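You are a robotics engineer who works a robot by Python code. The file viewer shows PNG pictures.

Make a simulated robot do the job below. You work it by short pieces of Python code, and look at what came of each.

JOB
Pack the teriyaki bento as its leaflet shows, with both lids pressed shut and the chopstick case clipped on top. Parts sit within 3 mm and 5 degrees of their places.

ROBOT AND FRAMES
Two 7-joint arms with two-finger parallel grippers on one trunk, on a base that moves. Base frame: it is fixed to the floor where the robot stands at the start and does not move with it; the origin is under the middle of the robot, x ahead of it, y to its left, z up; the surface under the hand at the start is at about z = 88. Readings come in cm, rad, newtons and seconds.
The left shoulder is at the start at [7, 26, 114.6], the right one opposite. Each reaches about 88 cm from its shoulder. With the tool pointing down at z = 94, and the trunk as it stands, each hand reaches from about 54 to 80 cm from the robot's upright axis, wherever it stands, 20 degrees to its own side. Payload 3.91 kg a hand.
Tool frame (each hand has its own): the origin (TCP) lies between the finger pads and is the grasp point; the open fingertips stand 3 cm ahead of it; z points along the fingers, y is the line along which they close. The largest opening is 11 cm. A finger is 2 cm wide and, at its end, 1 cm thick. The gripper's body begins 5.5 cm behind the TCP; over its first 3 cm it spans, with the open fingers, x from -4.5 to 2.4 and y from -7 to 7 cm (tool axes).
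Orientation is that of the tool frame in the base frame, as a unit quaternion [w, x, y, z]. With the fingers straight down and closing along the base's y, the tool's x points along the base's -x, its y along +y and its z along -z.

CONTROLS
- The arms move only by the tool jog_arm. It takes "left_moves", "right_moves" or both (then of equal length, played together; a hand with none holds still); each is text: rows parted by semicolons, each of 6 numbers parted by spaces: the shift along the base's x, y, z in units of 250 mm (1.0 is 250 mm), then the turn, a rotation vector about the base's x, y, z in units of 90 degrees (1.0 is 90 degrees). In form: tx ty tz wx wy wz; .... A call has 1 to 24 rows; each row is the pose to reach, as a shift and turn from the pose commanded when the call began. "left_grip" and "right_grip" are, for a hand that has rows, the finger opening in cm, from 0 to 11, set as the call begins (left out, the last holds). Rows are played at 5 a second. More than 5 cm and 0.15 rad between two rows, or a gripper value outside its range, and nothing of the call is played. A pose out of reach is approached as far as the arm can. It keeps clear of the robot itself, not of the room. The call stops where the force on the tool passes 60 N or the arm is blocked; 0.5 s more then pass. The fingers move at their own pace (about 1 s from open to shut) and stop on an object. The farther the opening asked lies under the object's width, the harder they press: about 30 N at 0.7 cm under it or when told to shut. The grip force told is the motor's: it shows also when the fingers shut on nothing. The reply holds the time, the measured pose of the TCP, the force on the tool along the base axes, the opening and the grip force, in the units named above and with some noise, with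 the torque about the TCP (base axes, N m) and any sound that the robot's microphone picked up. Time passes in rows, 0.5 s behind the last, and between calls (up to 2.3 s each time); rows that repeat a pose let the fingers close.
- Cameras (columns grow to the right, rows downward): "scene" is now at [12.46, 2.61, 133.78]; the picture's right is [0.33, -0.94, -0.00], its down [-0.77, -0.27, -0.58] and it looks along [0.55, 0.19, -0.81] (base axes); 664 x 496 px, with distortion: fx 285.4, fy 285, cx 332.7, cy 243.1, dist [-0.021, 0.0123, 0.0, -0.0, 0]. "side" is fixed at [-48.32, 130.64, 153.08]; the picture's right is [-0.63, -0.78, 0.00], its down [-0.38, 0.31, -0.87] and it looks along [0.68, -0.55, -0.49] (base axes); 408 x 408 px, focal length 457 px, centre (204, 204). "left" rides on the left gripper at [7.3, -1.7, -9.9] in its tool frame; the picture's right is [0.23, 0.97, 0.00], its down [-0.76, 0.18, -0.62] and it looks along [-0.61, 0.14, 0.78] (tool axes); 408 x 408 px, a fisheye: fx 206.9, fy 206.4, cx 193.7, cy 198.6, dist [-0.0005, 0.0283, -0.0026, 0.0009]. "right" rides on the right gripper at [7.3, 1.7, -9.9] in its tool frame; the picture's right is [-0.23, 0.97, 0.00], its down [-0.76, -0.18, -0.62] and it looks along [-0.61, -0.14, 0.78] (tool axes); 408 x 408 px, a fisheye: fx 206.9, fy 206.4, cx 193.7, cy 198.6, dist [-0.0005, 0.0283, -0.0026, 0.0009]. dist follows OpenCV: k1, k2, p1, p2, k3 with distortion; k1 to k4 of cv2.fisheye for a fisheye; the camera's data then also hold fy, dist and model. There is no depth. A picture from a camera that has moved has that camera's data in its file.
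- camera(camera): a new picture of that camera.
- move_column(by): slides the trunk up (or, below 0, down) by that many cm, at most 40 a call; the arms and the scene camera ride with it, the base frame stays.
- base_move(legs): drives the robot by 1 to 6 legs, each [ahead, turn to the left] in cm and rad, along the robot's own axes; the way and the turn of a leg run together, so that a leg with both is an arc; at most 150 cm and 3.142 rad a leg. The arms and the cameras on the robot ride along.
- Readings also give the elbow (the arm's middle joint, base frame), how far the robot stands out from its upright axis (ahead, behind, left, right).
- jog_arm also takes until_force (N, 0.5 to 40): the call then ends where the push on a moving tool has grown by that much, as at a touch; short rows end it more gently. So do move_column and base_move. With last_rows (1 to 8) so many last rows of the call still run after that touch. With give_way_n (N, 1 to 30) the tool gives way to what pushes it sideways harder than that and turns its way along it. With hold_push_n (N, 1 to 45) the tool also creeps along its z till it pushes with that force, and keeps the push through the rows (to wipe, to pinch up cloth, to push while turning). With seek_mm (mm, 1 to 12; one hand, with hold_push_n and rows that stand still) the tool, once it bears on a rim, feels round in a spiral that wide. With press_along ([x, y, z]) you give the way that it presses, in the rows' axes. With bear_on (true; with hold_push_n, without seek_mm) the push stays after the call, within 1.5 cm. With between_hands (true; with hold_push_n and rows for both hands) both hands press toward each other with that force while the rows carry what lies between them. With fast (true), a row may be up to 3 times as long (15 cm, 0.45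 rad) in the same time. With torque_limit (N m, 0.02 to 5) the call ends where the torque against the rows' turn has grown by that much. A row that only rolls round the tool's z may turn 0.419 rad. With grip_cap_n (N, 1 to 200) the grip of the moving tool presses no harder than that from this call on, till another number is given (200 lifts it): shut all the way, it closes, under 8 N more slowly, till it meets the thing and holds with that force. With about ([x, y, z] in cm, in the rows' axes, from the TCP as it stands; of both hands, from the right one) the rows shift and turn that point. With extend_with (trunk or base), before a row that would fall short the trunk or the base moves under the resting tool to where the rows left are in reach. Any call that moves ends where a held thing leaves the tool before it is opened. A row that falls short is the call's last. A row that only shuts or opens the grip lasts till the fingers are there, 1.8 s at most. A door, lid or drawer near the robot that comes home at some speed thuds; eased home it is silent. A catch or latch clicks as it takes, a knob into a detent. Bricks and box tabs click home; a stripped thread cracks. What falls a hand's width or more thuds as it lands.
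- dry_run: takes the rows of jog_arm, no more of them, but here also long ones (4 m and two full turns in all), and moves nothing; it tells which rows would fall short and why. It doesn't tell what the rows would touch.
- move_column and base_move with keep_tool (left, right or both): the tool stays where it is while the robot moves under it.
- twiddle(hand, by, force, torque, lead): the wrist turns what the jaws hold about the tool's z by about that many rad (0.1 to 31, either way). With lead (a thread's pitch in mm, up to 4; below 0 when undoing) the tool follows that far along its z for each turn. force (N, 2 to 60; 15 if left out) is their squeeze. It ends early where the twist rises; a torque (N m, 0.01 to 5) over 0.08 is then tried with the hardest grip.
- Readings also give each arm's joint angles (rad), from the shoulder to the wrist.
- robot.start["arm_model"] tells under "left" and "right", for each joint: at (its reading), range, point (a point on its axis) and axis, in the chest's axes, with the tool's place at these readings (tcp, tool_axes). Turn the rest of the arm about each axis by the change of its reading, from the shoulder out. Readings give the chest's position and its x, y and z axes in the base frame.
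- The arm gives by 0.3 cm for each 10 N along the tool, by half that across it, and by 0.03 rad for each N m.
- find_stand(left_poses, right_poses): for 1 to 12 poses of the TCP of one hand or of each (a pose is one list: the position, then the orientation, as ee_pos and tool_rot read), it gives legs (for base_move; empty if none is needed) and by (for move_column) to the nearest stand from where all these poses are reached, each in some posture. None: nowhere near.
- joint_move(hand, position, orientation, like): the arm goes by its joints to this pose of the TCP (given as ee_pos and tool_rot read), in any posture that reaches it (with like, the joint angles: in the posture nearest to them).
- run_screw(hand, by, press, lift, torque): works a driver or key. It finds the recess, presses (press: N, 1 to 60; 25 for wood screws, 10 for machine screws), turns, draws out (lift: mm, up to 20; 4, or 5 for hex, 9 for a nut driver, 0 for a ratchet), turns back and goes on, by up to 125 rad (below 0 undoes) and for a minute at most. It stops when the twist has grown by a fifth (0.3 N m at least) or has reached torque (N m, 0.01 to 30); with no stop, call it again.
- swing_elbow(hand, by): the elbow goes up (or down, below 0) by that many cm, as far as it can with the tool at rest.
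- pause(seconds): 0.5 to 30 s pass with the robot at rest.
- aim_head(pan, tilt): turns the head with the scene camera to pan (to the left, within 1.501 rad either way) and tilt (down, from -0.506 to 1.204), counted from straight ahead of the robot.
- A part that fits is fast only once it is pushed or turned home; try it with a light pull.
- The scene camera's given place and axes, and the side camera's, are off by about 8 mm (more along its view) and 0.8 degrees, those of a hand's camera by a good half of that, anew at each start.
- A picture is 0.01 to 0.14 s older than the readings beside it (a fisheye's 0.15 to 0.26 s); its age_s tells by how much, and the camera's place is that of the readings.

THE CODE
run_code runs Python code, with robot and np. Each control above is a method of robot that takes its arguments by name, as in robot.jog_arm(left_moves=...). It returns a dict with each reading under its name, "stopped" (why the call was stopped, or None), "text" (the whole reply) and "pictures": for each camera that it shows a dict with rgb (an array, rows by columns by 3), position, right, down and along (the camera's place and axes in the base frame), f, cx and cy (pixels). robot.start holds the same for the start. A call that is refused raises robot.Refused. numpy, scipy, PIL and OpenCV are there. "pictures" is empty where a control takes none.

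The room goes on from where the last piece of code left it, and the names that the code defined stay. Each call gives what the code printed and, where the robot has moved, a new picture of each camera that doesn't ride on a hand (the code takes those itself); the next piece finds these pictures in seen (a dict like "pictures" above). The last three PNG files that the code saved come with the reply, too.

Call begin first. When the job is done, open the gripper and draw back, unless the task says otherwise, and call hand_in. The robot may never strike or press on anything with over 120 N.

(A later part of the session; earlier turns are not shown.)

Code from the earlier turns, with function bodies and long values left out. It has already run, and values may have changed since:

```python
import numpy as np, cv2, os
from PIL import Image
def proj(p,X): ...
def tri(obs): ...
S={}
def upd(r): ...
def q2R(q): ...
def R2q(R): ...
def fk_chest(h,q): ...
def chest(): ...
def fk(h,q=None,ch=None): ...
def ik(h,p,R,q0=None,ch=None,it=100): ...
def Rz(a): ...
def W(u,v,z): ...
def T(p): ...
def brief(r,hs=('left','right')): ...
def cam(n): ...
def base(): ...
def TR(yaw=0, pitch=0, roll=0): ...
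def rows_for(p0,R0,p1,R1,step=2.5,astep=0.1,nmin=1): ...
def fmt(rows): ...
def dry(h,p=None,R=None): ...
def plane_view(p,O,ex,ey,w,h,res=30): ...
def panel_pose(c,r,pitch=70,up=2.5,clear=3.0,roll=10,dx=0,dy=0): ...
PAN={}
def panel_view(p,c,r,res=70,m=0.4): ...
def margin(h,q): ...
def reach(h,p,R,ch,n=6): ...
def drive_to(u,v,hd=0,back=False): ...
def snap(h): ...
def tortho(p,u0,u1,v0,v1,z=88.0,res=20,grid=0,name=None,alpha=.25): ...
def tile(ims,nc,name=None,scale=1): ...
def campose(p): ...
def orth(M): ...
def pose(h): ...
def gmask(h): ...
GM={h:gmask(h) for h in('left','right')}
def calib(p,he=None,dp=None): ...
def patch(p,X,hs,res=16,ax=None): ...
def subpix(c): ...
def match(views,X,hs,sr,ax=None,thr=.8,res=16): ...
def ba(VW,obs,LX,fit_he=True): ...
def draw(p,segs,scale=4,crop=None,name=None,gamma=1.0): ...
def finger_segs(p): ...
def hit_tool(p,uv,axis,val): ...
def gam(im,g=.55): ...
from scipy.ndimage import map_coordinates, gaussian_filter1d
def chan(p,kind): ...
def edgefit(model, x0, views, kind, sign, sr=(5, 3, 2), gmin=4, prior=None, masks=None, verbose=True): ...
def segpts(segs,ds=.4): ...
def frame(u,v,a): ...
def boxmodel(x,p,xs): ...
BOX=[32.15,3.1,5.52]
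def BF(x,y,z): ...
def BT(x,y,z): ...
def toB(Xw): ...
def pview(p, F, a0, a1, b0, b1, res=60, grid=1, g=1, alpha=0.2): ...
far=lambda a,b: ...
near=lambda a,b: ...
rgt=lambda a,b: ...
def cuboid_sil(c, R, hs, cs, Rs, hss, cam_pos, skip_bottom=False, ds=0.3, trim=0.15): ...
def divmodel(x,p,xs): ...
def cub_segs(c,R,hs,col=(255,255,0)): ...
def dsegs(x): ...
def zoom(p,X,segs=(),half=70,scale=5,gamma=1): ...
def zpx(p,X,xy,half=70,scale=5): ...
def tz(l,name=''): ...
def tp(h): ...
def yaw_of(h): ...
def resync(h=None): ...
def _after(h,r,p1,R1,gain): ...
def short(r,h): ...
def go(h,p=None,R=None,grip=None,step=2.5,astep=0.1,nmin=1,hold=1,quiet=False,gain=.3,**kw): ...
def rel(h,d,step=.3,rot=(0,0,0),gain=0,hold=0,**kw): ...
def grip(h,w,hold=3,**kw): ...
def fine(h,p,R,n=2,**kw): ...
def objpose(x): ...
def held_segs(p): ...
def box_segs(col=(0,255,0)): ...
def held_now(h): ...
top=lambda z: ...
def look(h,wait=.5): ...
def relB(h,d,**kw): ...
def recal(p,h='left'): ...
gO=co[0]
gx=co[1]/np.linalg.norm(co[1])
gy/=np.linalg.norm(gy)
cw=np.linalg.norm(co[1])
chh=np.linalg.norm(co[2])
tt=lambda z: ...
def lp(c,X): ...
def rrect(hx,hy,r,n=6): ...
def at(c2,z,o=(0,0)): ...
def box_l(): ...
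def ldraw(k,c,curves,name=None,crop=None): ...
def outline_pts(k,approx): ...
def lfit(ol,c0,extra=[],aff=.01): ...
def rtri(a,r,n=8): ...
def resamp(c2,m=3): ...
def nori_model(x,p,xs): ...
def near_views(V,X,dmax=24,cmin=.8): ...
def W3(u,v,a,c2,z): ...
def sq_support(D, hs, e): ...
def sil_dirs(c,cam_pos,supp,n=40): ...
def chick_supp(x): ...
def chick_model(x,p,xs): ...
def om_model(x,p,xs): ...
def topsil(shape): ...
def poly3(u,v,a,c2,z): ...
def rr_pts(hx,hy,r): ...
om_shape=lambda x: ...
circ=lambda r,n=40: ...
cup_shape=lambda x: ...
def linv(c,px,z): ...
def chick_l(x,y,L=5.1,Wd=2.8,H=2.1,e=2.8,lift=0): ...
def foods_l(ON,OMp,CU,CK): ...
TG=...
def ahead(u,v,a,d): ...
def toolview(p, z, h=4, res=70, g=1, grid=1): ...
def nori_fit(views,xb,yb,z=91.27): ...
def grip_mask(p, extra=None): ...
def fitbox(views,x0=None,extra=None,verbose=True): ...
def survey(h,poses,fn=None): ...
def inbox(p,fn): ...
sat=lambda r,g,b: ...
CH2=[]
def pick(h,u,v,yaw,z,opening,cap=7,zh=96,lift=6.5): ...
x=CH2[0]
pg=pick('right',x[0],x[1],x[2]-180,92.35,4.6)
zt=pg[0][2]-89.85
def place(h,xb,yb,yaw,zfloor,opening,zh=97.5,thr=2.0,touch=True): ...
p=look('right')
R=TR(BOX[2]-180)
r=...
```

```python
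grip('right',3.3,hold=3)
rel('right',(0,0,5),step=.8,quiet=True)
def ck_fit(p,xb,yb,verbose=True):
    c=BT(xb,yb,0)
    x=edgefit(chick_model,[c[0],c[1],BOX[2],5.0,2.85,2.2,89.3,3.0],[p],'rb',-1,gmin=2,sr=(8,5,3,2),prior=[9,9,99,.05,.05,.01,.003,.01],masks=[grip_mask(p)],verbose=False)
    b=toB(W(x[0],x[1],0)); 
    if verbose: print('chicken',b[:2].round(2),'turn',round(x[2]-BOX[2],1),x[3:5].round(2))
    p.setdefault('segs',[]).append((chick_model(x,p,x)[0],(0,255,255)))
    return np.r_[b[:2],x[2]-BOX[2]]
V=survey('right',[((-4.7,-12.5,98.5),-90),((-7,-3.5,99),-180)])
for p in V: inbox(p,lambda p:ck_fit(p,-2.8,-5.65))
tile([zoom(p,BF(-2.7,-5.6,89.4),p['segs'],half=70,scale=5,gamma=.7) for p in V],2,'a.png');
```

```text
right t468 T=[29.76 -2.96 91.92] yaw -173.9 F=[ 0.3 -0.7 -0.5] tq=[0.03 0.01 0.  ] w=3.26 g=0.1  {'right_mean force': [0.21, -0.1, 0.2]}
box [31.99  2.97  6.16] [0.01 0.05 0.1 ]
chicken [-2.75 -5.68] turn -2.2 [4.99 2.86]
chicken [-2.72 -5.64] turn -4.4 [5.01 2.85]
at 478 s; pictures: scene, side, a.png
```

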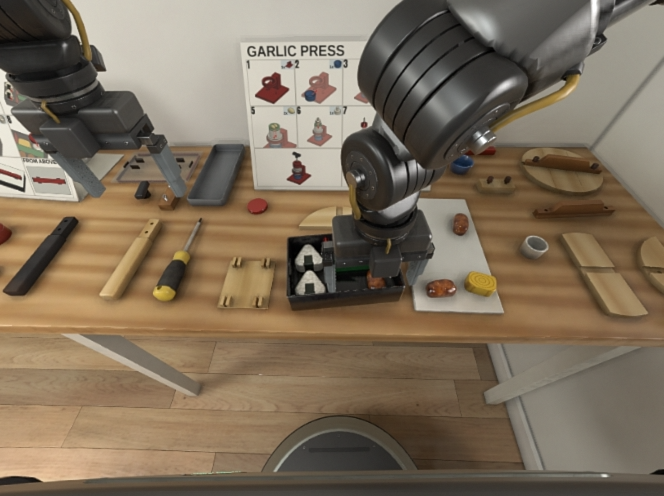

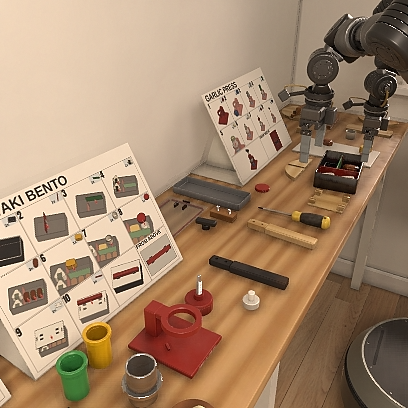

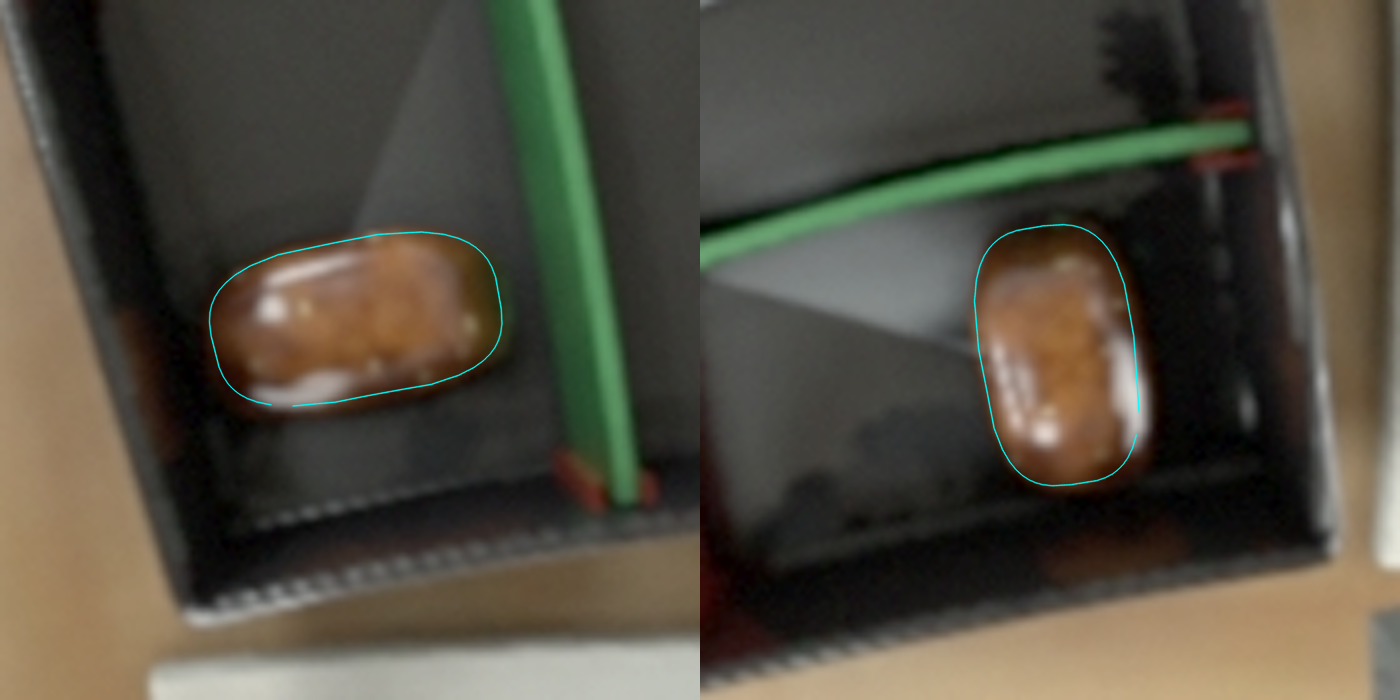

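```python
a=[inbox(p,lambda p:pview(p,top(89.4),-1.5,-10.5,2,-7,res=60,g=.5)) for p in V]
Rw=TR(BOX[2]-180)
def pushy(h,xb,y0,y1,z=91.9,Rw=None,back=.5):
    Rw=TR(BOX[2]-180) if Rw is None else Rw
    go(h,BT(xb,y0,98),Rw,grip=0.1,grip_cap_n=30,quiet=True,hold=3)
    go(h,BT(xb,y0,96.5),Rw,quiet=True,hold=2,gain=.5)
    r=go(h,BT(xb,y0,z+.4),Rw,step=.4,until_force=2.5,gain=.7,quiet=True)
    if r['stopped']: return
    r=go(h,BT(xb,y0,z),Rw,step=.2,until_force=2.5,gain=.5,hold=2,quiet=True)
    if r['stopped']: return
    s=np.sign(y1-y0)
    if abs(y1-y0)>.8:
        r=go(h,BT(xb,y1-s*.45,z),Rw,step=.12,until_force=3,gain=.7,hold=2,quiet=True)
    r=go(h,BT(xb,y1,z),Rw,step=.08,until_force=3,gain=.3,hold=2,quiet=True); print('pushed to',toB(pose(h)[0]).round(2),S[h+'_grip_width'])
    relB(h,(0,-s*back,0),quiet=True); rel(h,(0,0,5.5),step=.9,quiet=True)
pushy('right',-2.72,-2.5,-7.0+1.44+1.05)
V=survey('right',[((-4.7,-13.5,98.5),-90),((-7,-5,99),-180)])
for p in V: inbox(p,lambda p:ck_fit(p,-2.75,-7))
tile(a+[inbox(p,lambda p:pview(p,top(89.4),-1.5,-10.5,2,-7,res=60,g=.5)) for p in V],2,'a.png');
```

```text
pushed to [-2.83 -4.48 91.91] 0.02
box [32.01  2.99  6.17] [0.01 0.02 0.03]
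chicken [-2.76 -6.89] turn -3.3 [4.99 2.92]
chicken [-2.67 -6.69] turn -6.0 [4.99 2.56]
at 500 s; pictures: scene, side, a.png
```

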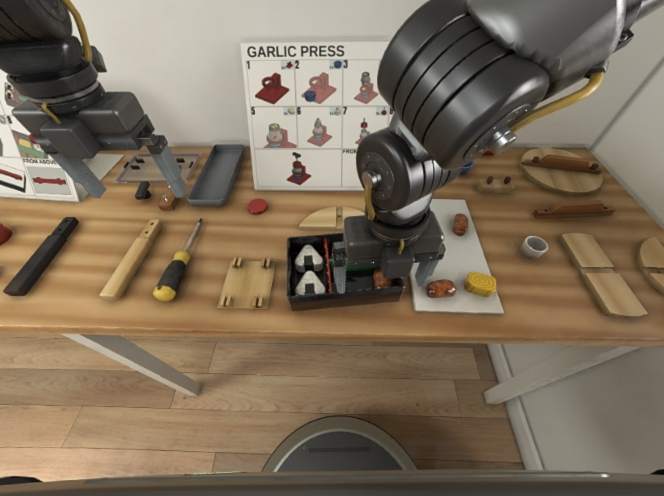

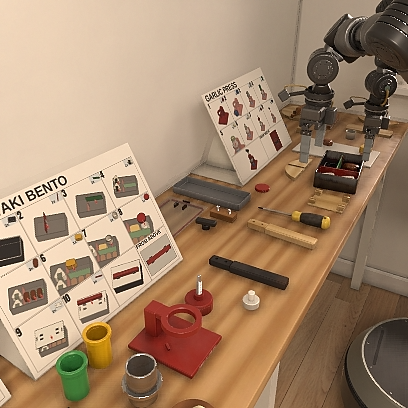

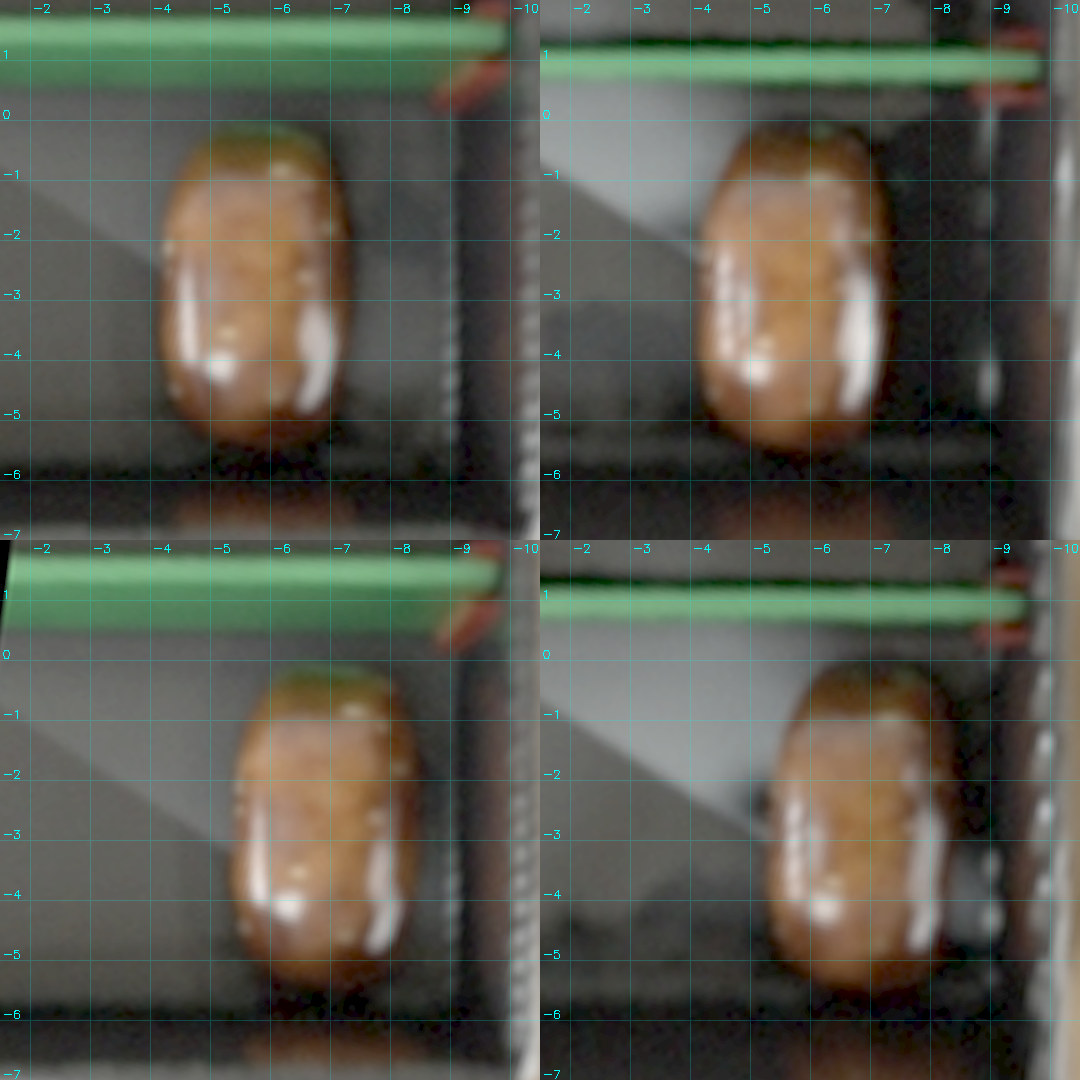

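```python
pushy('right',-2.72,-3.9,-4.48-.25)
V=survey('right',[((-4.7,-13.5,98.5),-90)])
for p in V: inbox(p,lambda p:ck_fit(p,-2.75,-7.1))
a=inbox(V[0],lambda p:pview(p,top(89.4),-2,-10,1.5,-6.5,res=70,g=.5))
x=CH2[1]; go('right',[x[0],x[1],99],TR(-150),quiet=True); pg=pick('right',x[0],x[1],x[2]-180,92.35,4.6)
p=look('right'); zt=pg[0][2]-89.85; print(zt)
tile([a,toolview(p,zt)],2,'a.png');
```

```text
pushed to [-2.72 -4.93 91.93] 0.0
box [32.05  3.02  6.1 ] [0. 0. 0.]
chicken [-2.75 -7.22] turn -3.2 [4.99 2.84]
right t525 T=[ 43.93 -21.72  92.35] yaw 164.0 F=[-0.6  0.4  0.8] tq=[0.02 0.01 0.04] w=4.64 g=0.1  {'right_mean force': [0.05, -0.02, -0.31]}
right t529 T=[ 43.94 -21.7   92.34] yaw 163.8 F=[-0.5  0.   0.1] tq=[-0.01 -0.04  0.04] w=2.89 g=7.2  {'right_mean force': [0.06, -0.08, 0.08]}
right t532 T=[ 44.07 -21.86 100.46] yaw 163.8 F=[0.5 0.7 0.1] tq=[ 0.02 -0.01  0.02] w=2.89 g=7.9  
2.4884662106311737
at 532 s; pictures: scene, side, a.png
```

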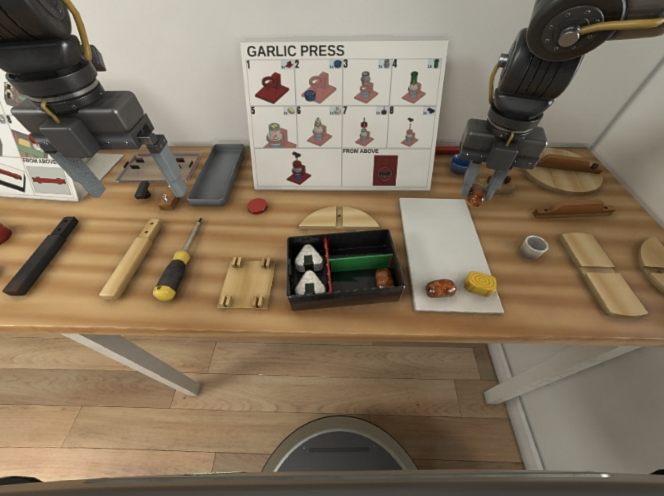

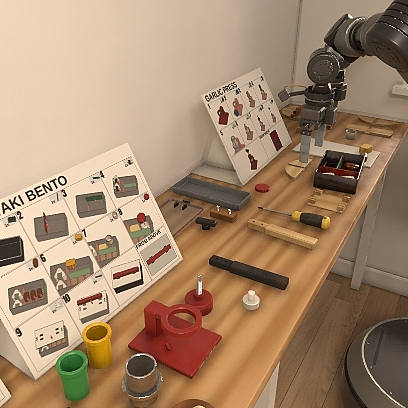

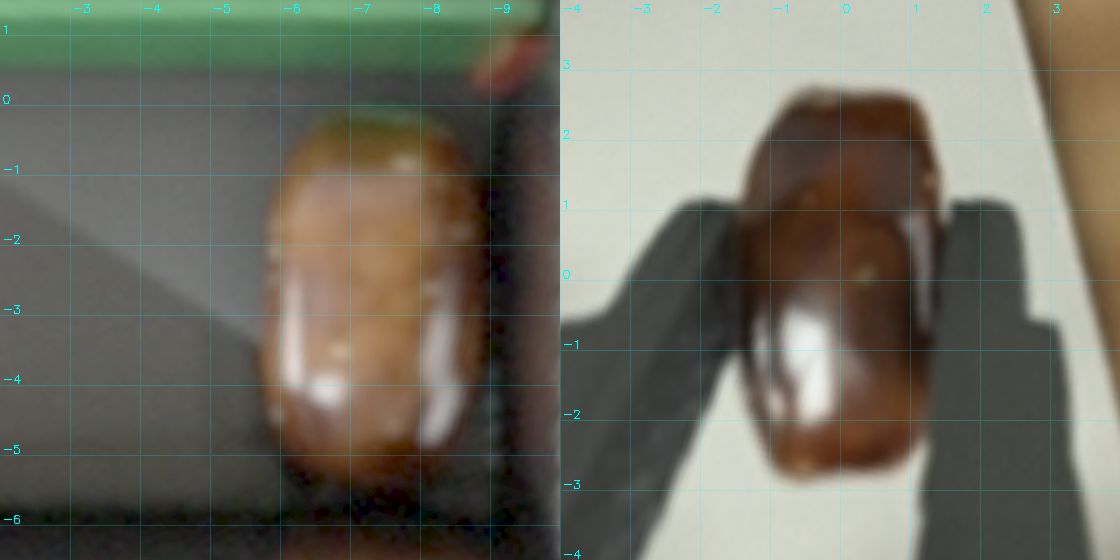

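```python
ok=place('right',-2.62,-1.1,-180,91.95,3.3)
if ok:
    grip('right',3.3,hold=3)
    rel('right',(0,0,5),step=.8,quiet=True)
    V=survey('right',[((-4.7,-9,98.5),-90)])
    for p in V: k2=inbox(p,lambda p:ck_fit(p,-2.7,-1.1))
    tile([inbox(V[0],lambda p:pview(p,top(89.4),4,-10,2,-7,res=70,g=.5))],1,'a.png')
```

```text
right t543 T=[29.6   1.63 92.02] yaw -174.3 F=[0.  0.  0.6] tq=[-0.01  0.    0.02] w=2.89 g=6.9 STOP: stopped in row 8 (right hand): the force on the tool changed by as much as was asked; the commanded pose now l 
down at [-2.58 -1.12 92.02]
right t545 T=[29.64  1.65 92.02] yaw -174.4 F=[-0.3 -0.3 -0.1] tq=[-0.02  0.01  0.  ] w=3.30 g=0.1  {'right_mean force': [-0.29, -0.25, 0.29]}
box [31.98  3.01  6.05] [0. 0. 0.]
chicken [-2.74 -1.19] turn 1.6 [4.99 3.05]
at 551 s; pictures: scene, side, a.png
```

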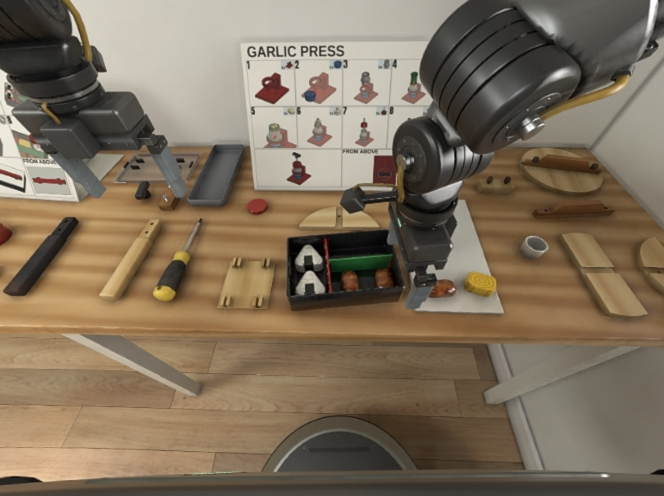

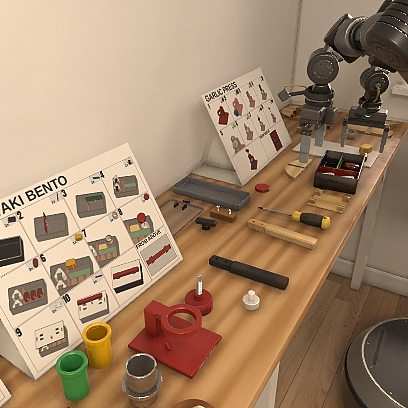

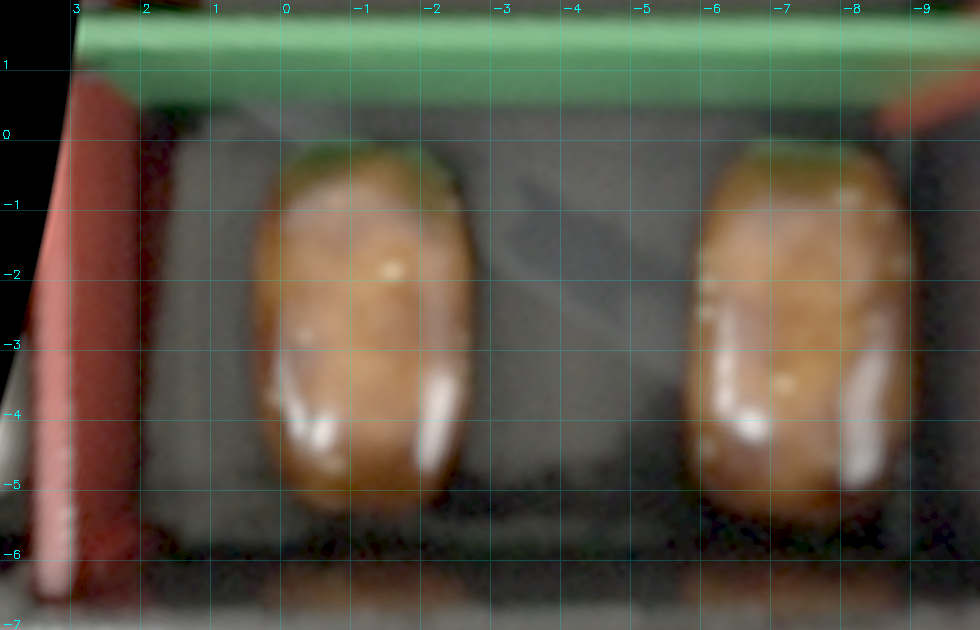

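```python
allv=[recal(p) for k in PAN for p in PAN[k]]
def good_views(c,r):
    out=[]
    for p in allv:
        X=np.array([gO+gx*cw*(c+a)+gy*chh*(r+b) for a in np.linspace(.02,.98,9) for b in np.linspace(.25,1.0,9)])
        uv=proj(p,X); m=map_coordinates(GM['left'],[uv[:,1],uv[:,0]],order=0,mode='constant')
        if m.min()>0: out.append((np.linalg.norm(uv[0]-uv[-1]),p))
    return [p for s,p in sorted(out,key=lambda t:-t[0])]
def stack(k,n=8):
    vs=good_views(*k)[:n]; print(k,len(vs))
    ims=[panel_view(p,*k,res=100,m=.5).astype(np.float32) for p in vs]
    ref=ims[0]; acc=[]
    for im in ims:
        Hm=np.eye(3,dtype=np.float32); m=np.zeros(ref.shape[:2],np.uint8); m[280:930,40:1080]=1
        a=cv2.GaussianBlur(ref.mean(2),(0,0),8); b=cv2.GaussianBlur(im.mean(2),(0,0),8)
        try:
            _,Hm=cv2.findTransformECC(a,b,Hm,cv2.MOTION_HOMOGRAPHY,(3,100,1e-6),m,5)
            hp=lambda i:cv2.GaussianBlur(i.mean(2),(0,0),2)-cv2.GaussianBlur(i.mean(2),(0,0),25)
            cc,Hm=cv2.findTransformECC(hp(ref),hp(im),Hm,cv2.MOTION_HOMOGRAPHY,(3,100,1e-6),m,1)
        except Exception as e: continue
        if cc>.9: acc.append(cv2.warpPerspective(im,Hm,ref.shape[1::-1],flags=cv2.INTER_CUBIC+cv2.WARP_INVERSE_MAP))
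    av=np.median(acc,0).astype(np.float32); av=av+0.8*(av-cv2.GaussianBlur(av,(0,0),5)); print(len(acc))
    return np.clip(av,0,255).astype(np.uint8)
PB={k:stack(k) for k in [(0,1),(1,1),(2,1)]}
for k,n in zip(PB,'abc'): Image.fromarray(gam(PB[k],.75)).save(n+'.png')
```

```text
(0, 1) 7
4
(1, 1) 6
4
(2, 1) 4
4
at 551 s; pictures: a.png, b.png, c.png
```

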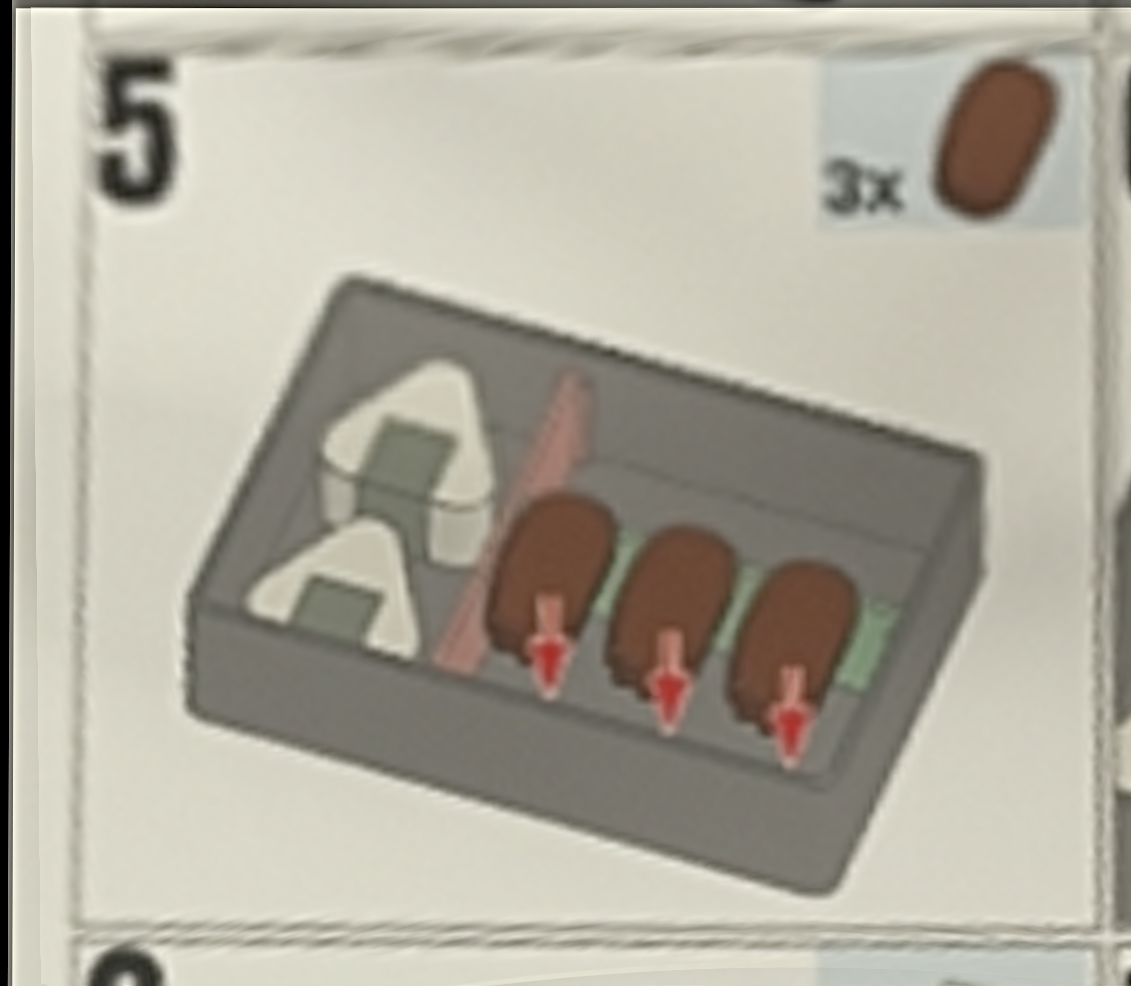

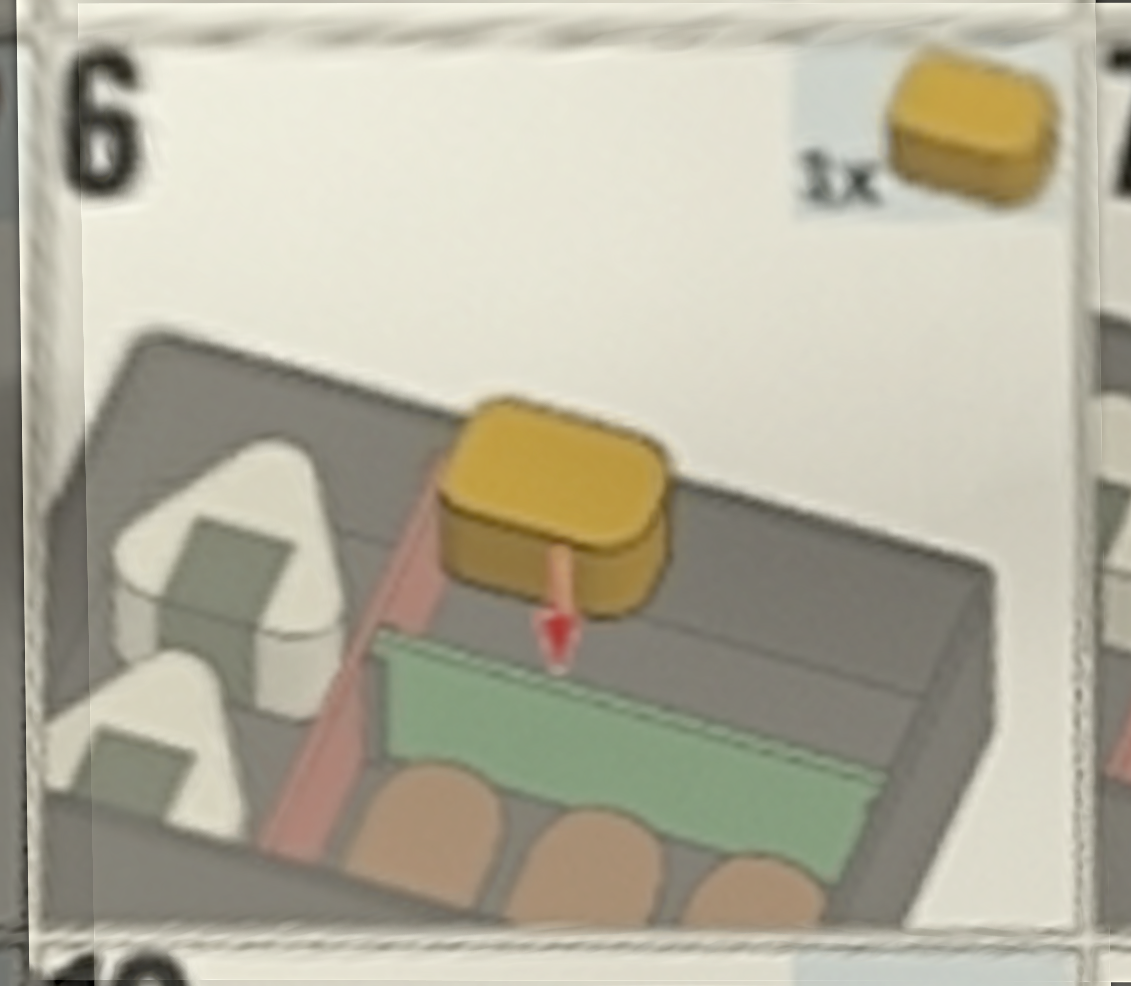

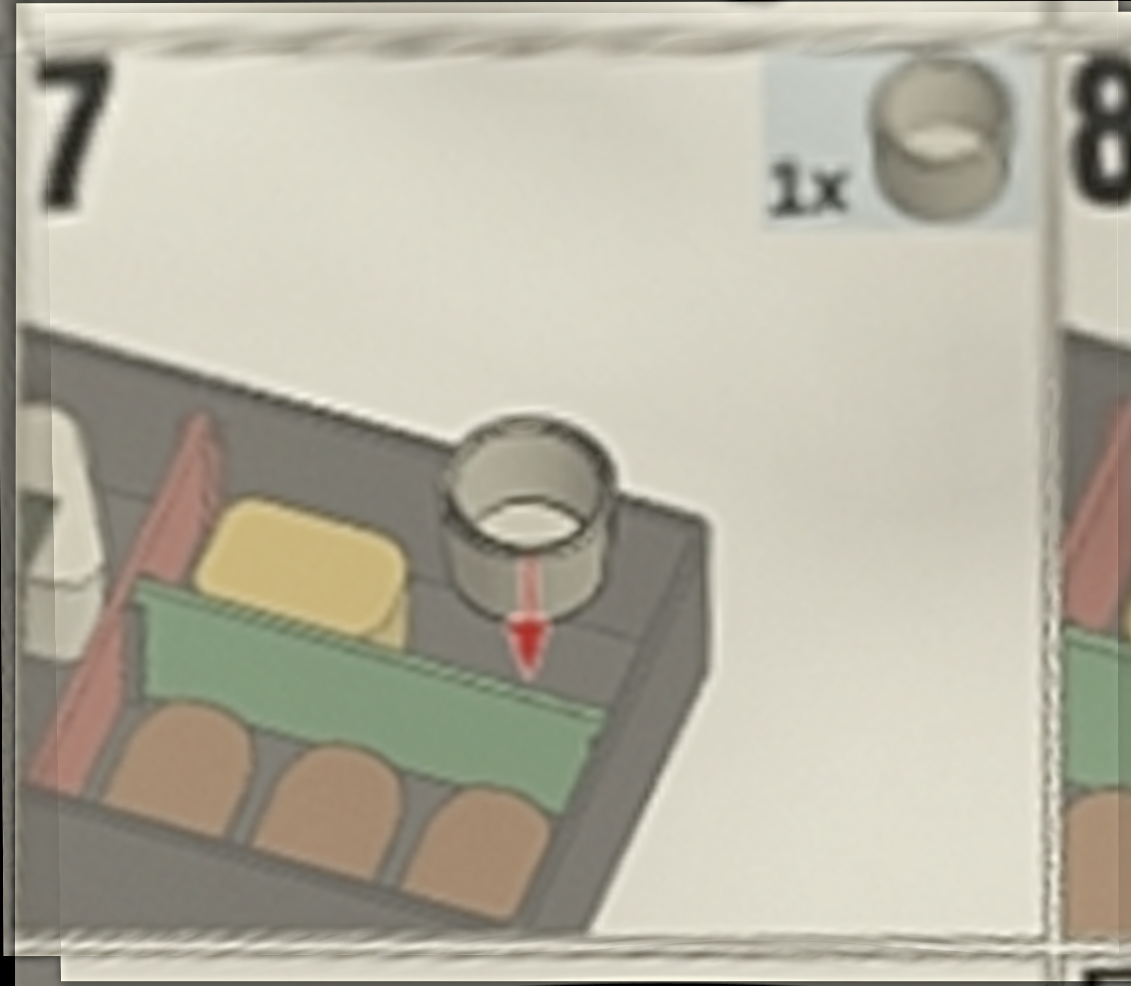

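```python
TG['ck']=[(-2.68,.125),(-2.68,-3.475),(-2.68,-7.075)]; TG['cup']=(3.48,-6.23); TG['om']=(3.48,-.72)
def creep(h,axis,target,s,tol=.05,xhold=None,thr=3):
    for i in range(12):
        b=toB(pose(h)[0]); e=(target-b[axis])*s
        if e<tol: break
        d=np.zeros(3); d[axis]=s*(e-.3 if e>.6 else min(.1,e))
        r=relB(h,d,step=.1,hold=2,quiet=True,until_force=thr)
        if r['stopped']: break
    print('crept to',toB(pose(h)[0]).round(2))
def descend(h,xb,yb,z,Rw,w=.1):
    go(h,BT(xb,yb,98),Rw,grip=w,grip_cap_n=30,quiet=True,hold=3)
    go(h,BT(xb,yb,96.5),Rw,quiet=True,hold=2,gain=.5)
    r=go(h,BT(xb,yb,z+.4),Rw,step=.4,until_force=2.5,gain=.7,quiet=True)
    if r['stopped']: return False
    r=go(h,BT(xb,yb,z),Rw,step=.2,until_force=2.5,gain=.5,hold=2,quiet=True)
    return not r['stopped']
Rw=TR(BOX[2]-180)
if descend('right',-2.7,-4.2,91.9,Rw):
    creep('right',1,.125-2.42,1)
    relB('right',(0,-.5,0),quiet=True)
rel('right',(0,0,5.5),step=.9,quiet=True)
V=survey('right',[((-4.7,-8,98.5),-90),((-4.7,-13.5,98.5),-90)])
k2=inbox(V[0],lambda p:ck_fit(p,-2.7,.1)); k1=inbox(V[1],lambda p:ck_fit(p,-2.7,-7.25))
tile([inbox(V[0],lambda p:pview(p,top(89.4),4,-4,2,-7,res=70,g=.5)),inbox(V[1],lambda p:pview(p,top(89.4),-3,-11,2,-7,res=70,g=.5))],2,'a.png');
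```

```text
crept to [-2.67 -2.29 91.98]
box [32.1   2.98  6.08] [0.04 0.   0.04]
chicken [-2.75 -0.03] turn 0.8 [5.01 3.1 ]
chicken [-2.74 -7.24] turn -3.8 [5.01 2.86]
at 573 s; pictures: scene, side, a.png
```

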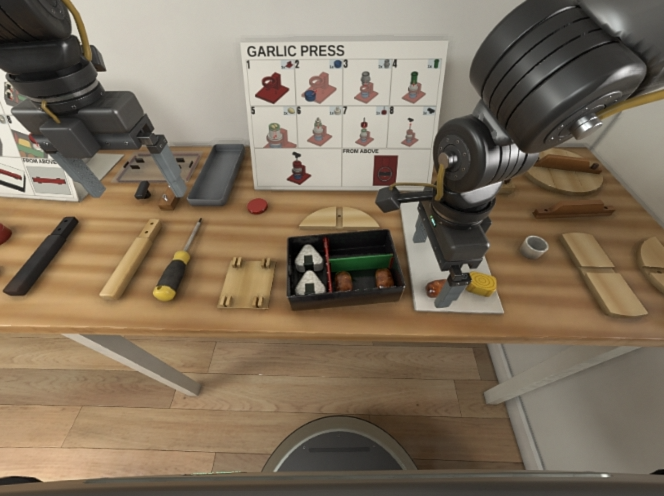

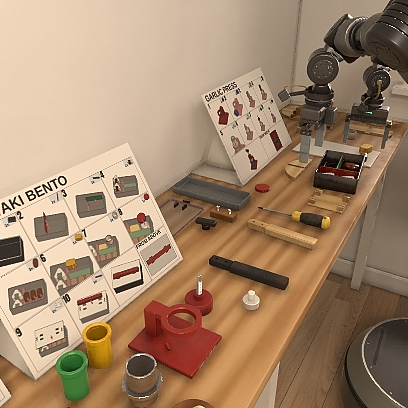

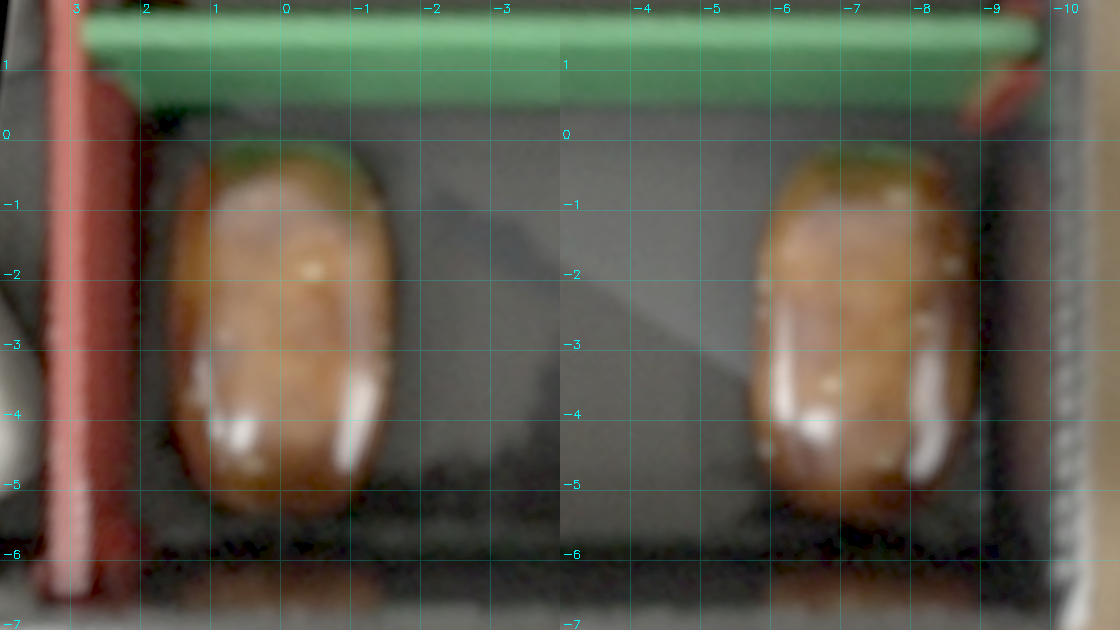

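```python
go('right',[34,-26,104],TR(-150),quiet=True)
LS=[((-3.5,-2,101),-180),((-1,-6.5,102),-90),((1,4,102),-270)]
go('left',BT(-3,6,104),TR(-180),quiet=True)
V=survey('left',LS)
for p in V:
    inbox(p,lambda p:(ck_fit(p,-2.7,.1),ck_fit(p,-2.7,-7.25)))
tile([inbox(V[0],lambda p:pview(p,top(z),11,-11,7,-7,res=50,g=.5)) for z in (89.4,92.4)],1,'a.png')
tile([inbox(p,lambda p:pview(p,top(z),11,-11,7,-7,res=35,g=.5)) for p in V[1:] for z in (89.4,92.4)],2,'b.png');
```

```text
box [32.06  2.96  6.16] [0.09 0.07 0.12]
chicken [-2.74  0.19] turn 1.4 [5.01 3.12]
chicken [-2.81 -6.83] turn 0.2 [5.   2.04]
chicken [-2.73  0.  ] turn 1.2 [5.   3.08]
chicken [-2.72 -7.33] turn -5.7 [5.02 2.85]
chicken [-2.97 -0.02] turn -5.1 [4.61 2.85]
chicken [-2.67 -7.07] turn -4.4 [5.   2.34]
at 593 s; pictures: scene, side, a.png, b.png
```

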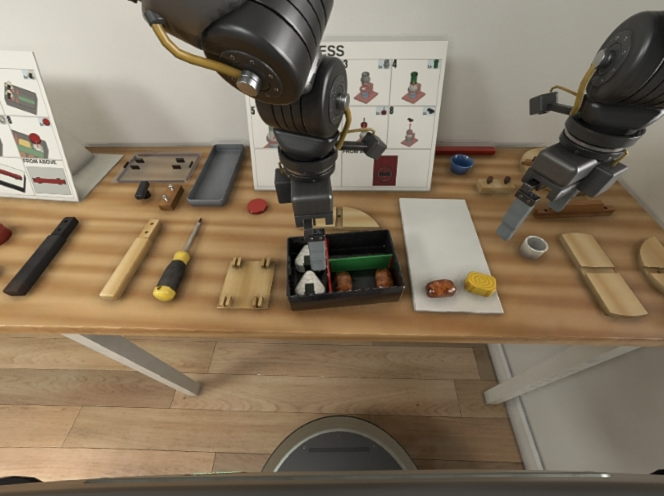

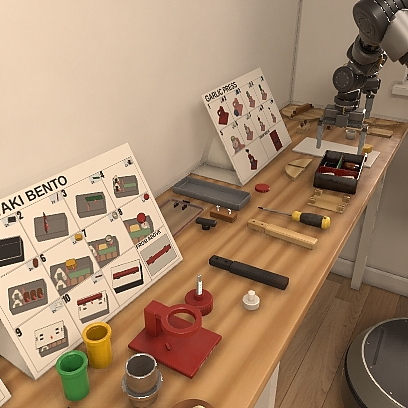

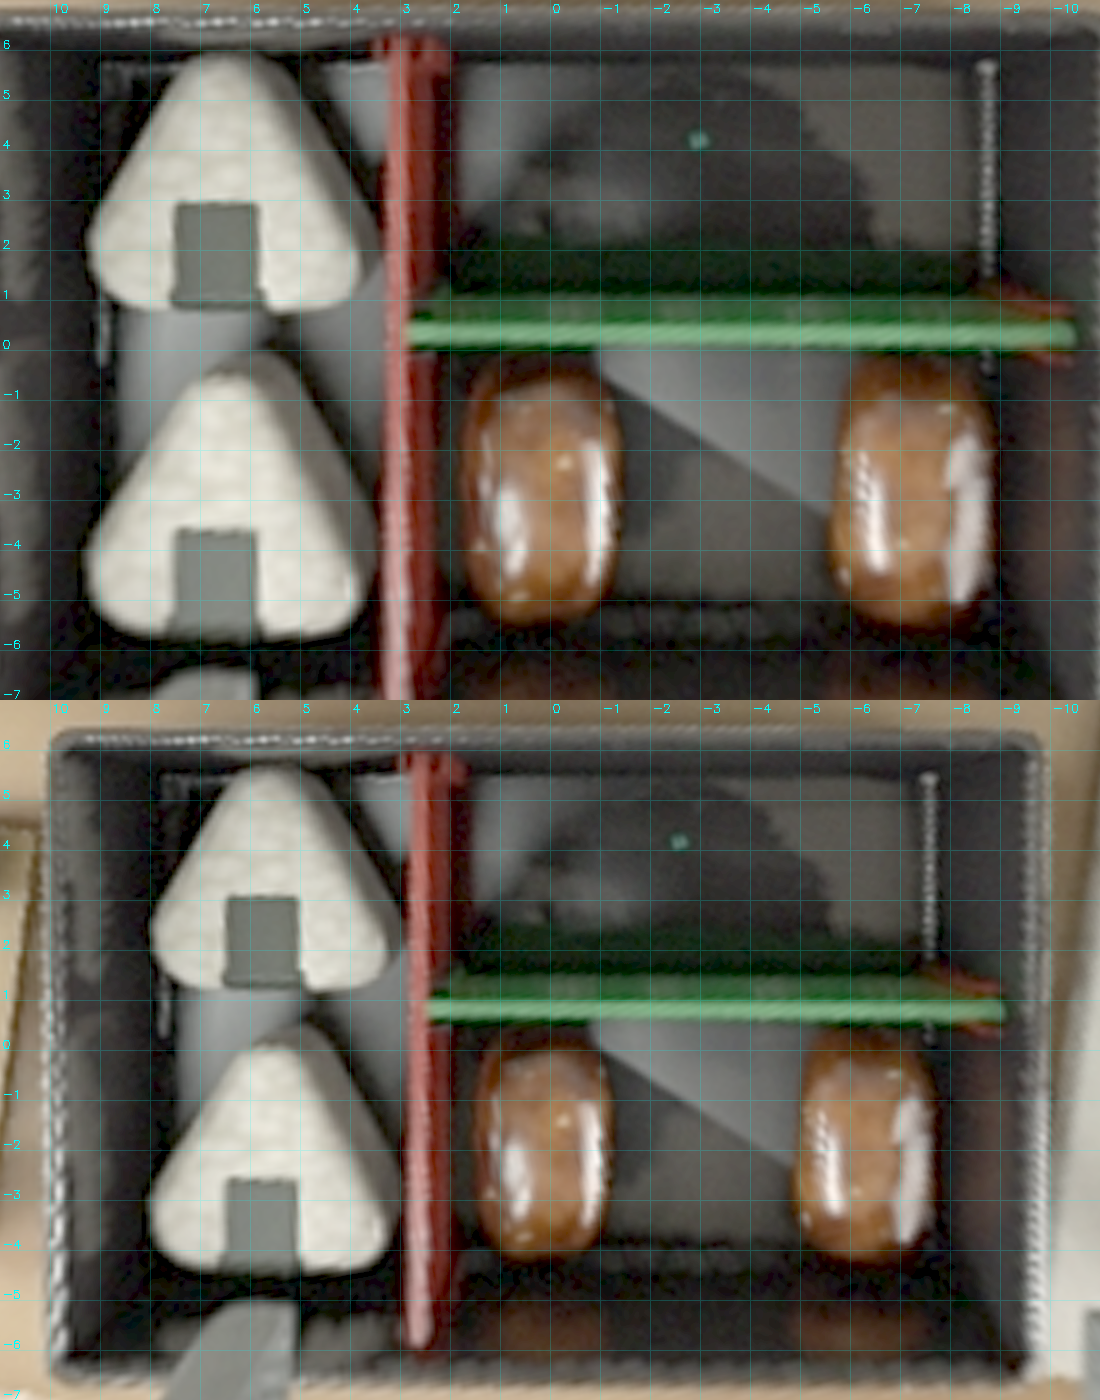

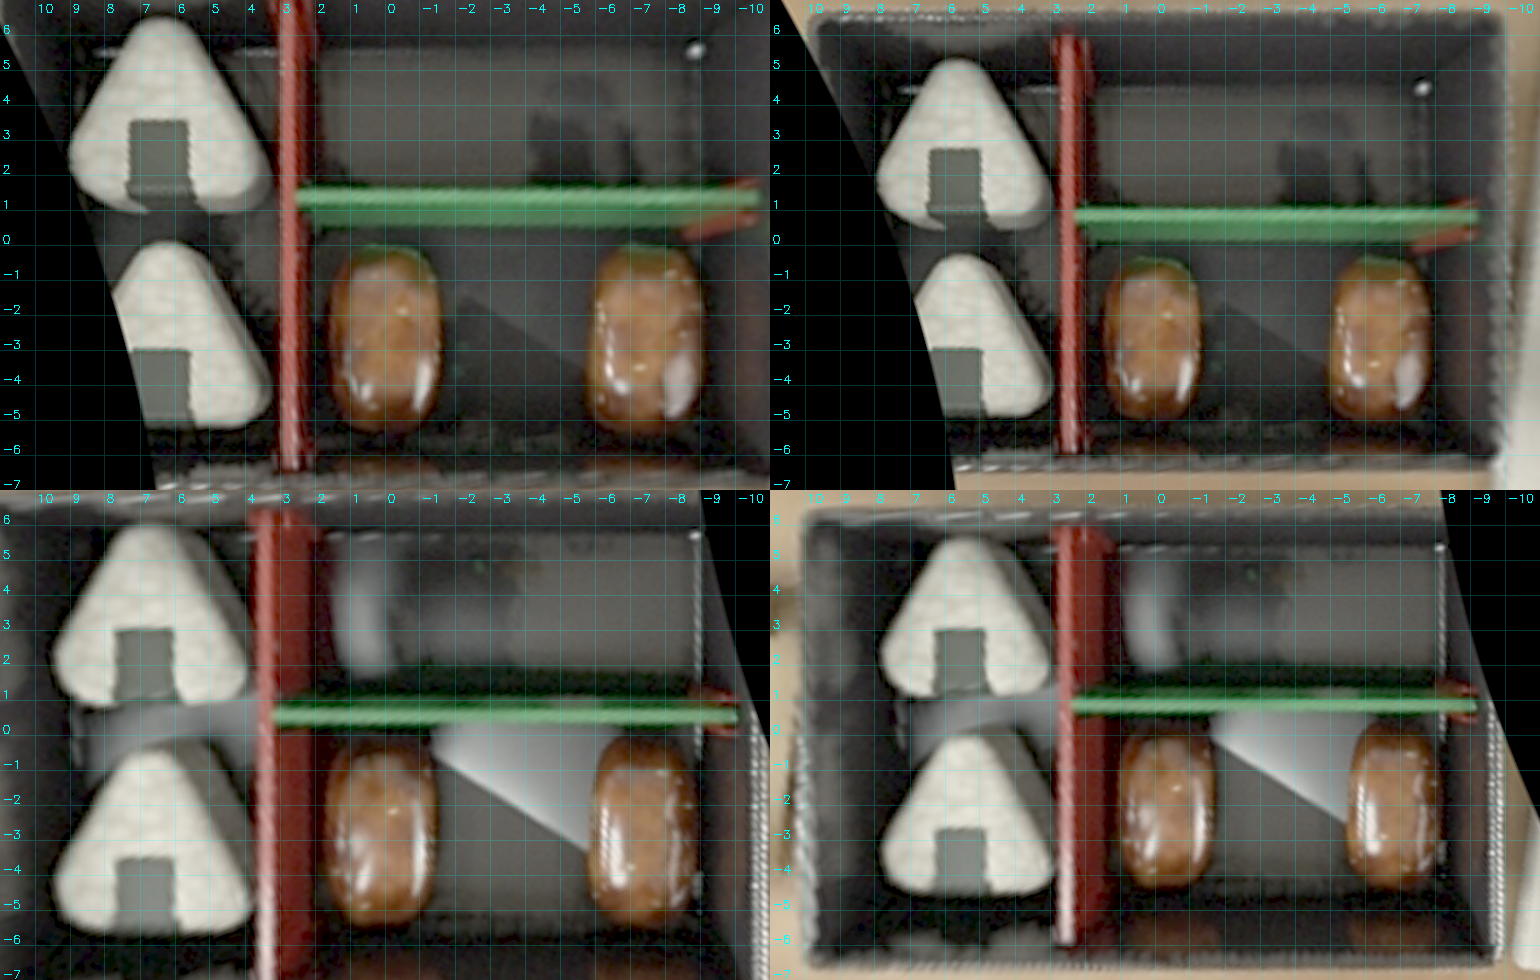

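```python
Rw=TR(BOX[2]-180)
descend('left',-2.75,-7.3,94.3,Rw)
p0=look('left')
r=rel('left',(0,0,-1.2),step=.06,until_force=2); print(toB(pose('left')[0]))
p1=look('left')
d=Rz(np.radians(BOX[2]))@np.array([0,.25,0])
r=rel('left',d,step=.04,rot=(0,0,3),hold=1,hold_push_n=3); print(toB(pose('left')[0])); resync('left')
p2=look('left')
rel('left',(0,0,4),step=.8,quiet=True)
V=survey('left',[((-3.5,-4,101),-180),((-1,-9,102),-90)])
tile([inbox(p,lambda p:pview(p,top(89.4),4,-11,2,-7,res=60,g=.5)) for p in V],1,'a.png');
```

```text
left t604 T=[30.09 -4.54 93.67] yaw -174.0 F=[ 0.5 -0.7 -0.4] tq=[-0.02 -0.01  0.01] w=0.00 g=16.0 STOP: stopped in row 14 (left hand): the force on the tool changed by as much as was asked; the commanded pose now l 
[-2.76410397 -7.24749024 93.6650871 ]
left t606 T=[30.12 -4.31 93.64] yaw -170.9 F=[0.6 0.4 2.8] tq=[-0.04 -0.06  0.02] w=0.00 g=15.1  
[-2.70854218 -7.02425838 93.64351558]
box [32.04  2.97  6.21] [0.04 0.03 0.06]
at 614 s; pictures: scene, side, a.png
```

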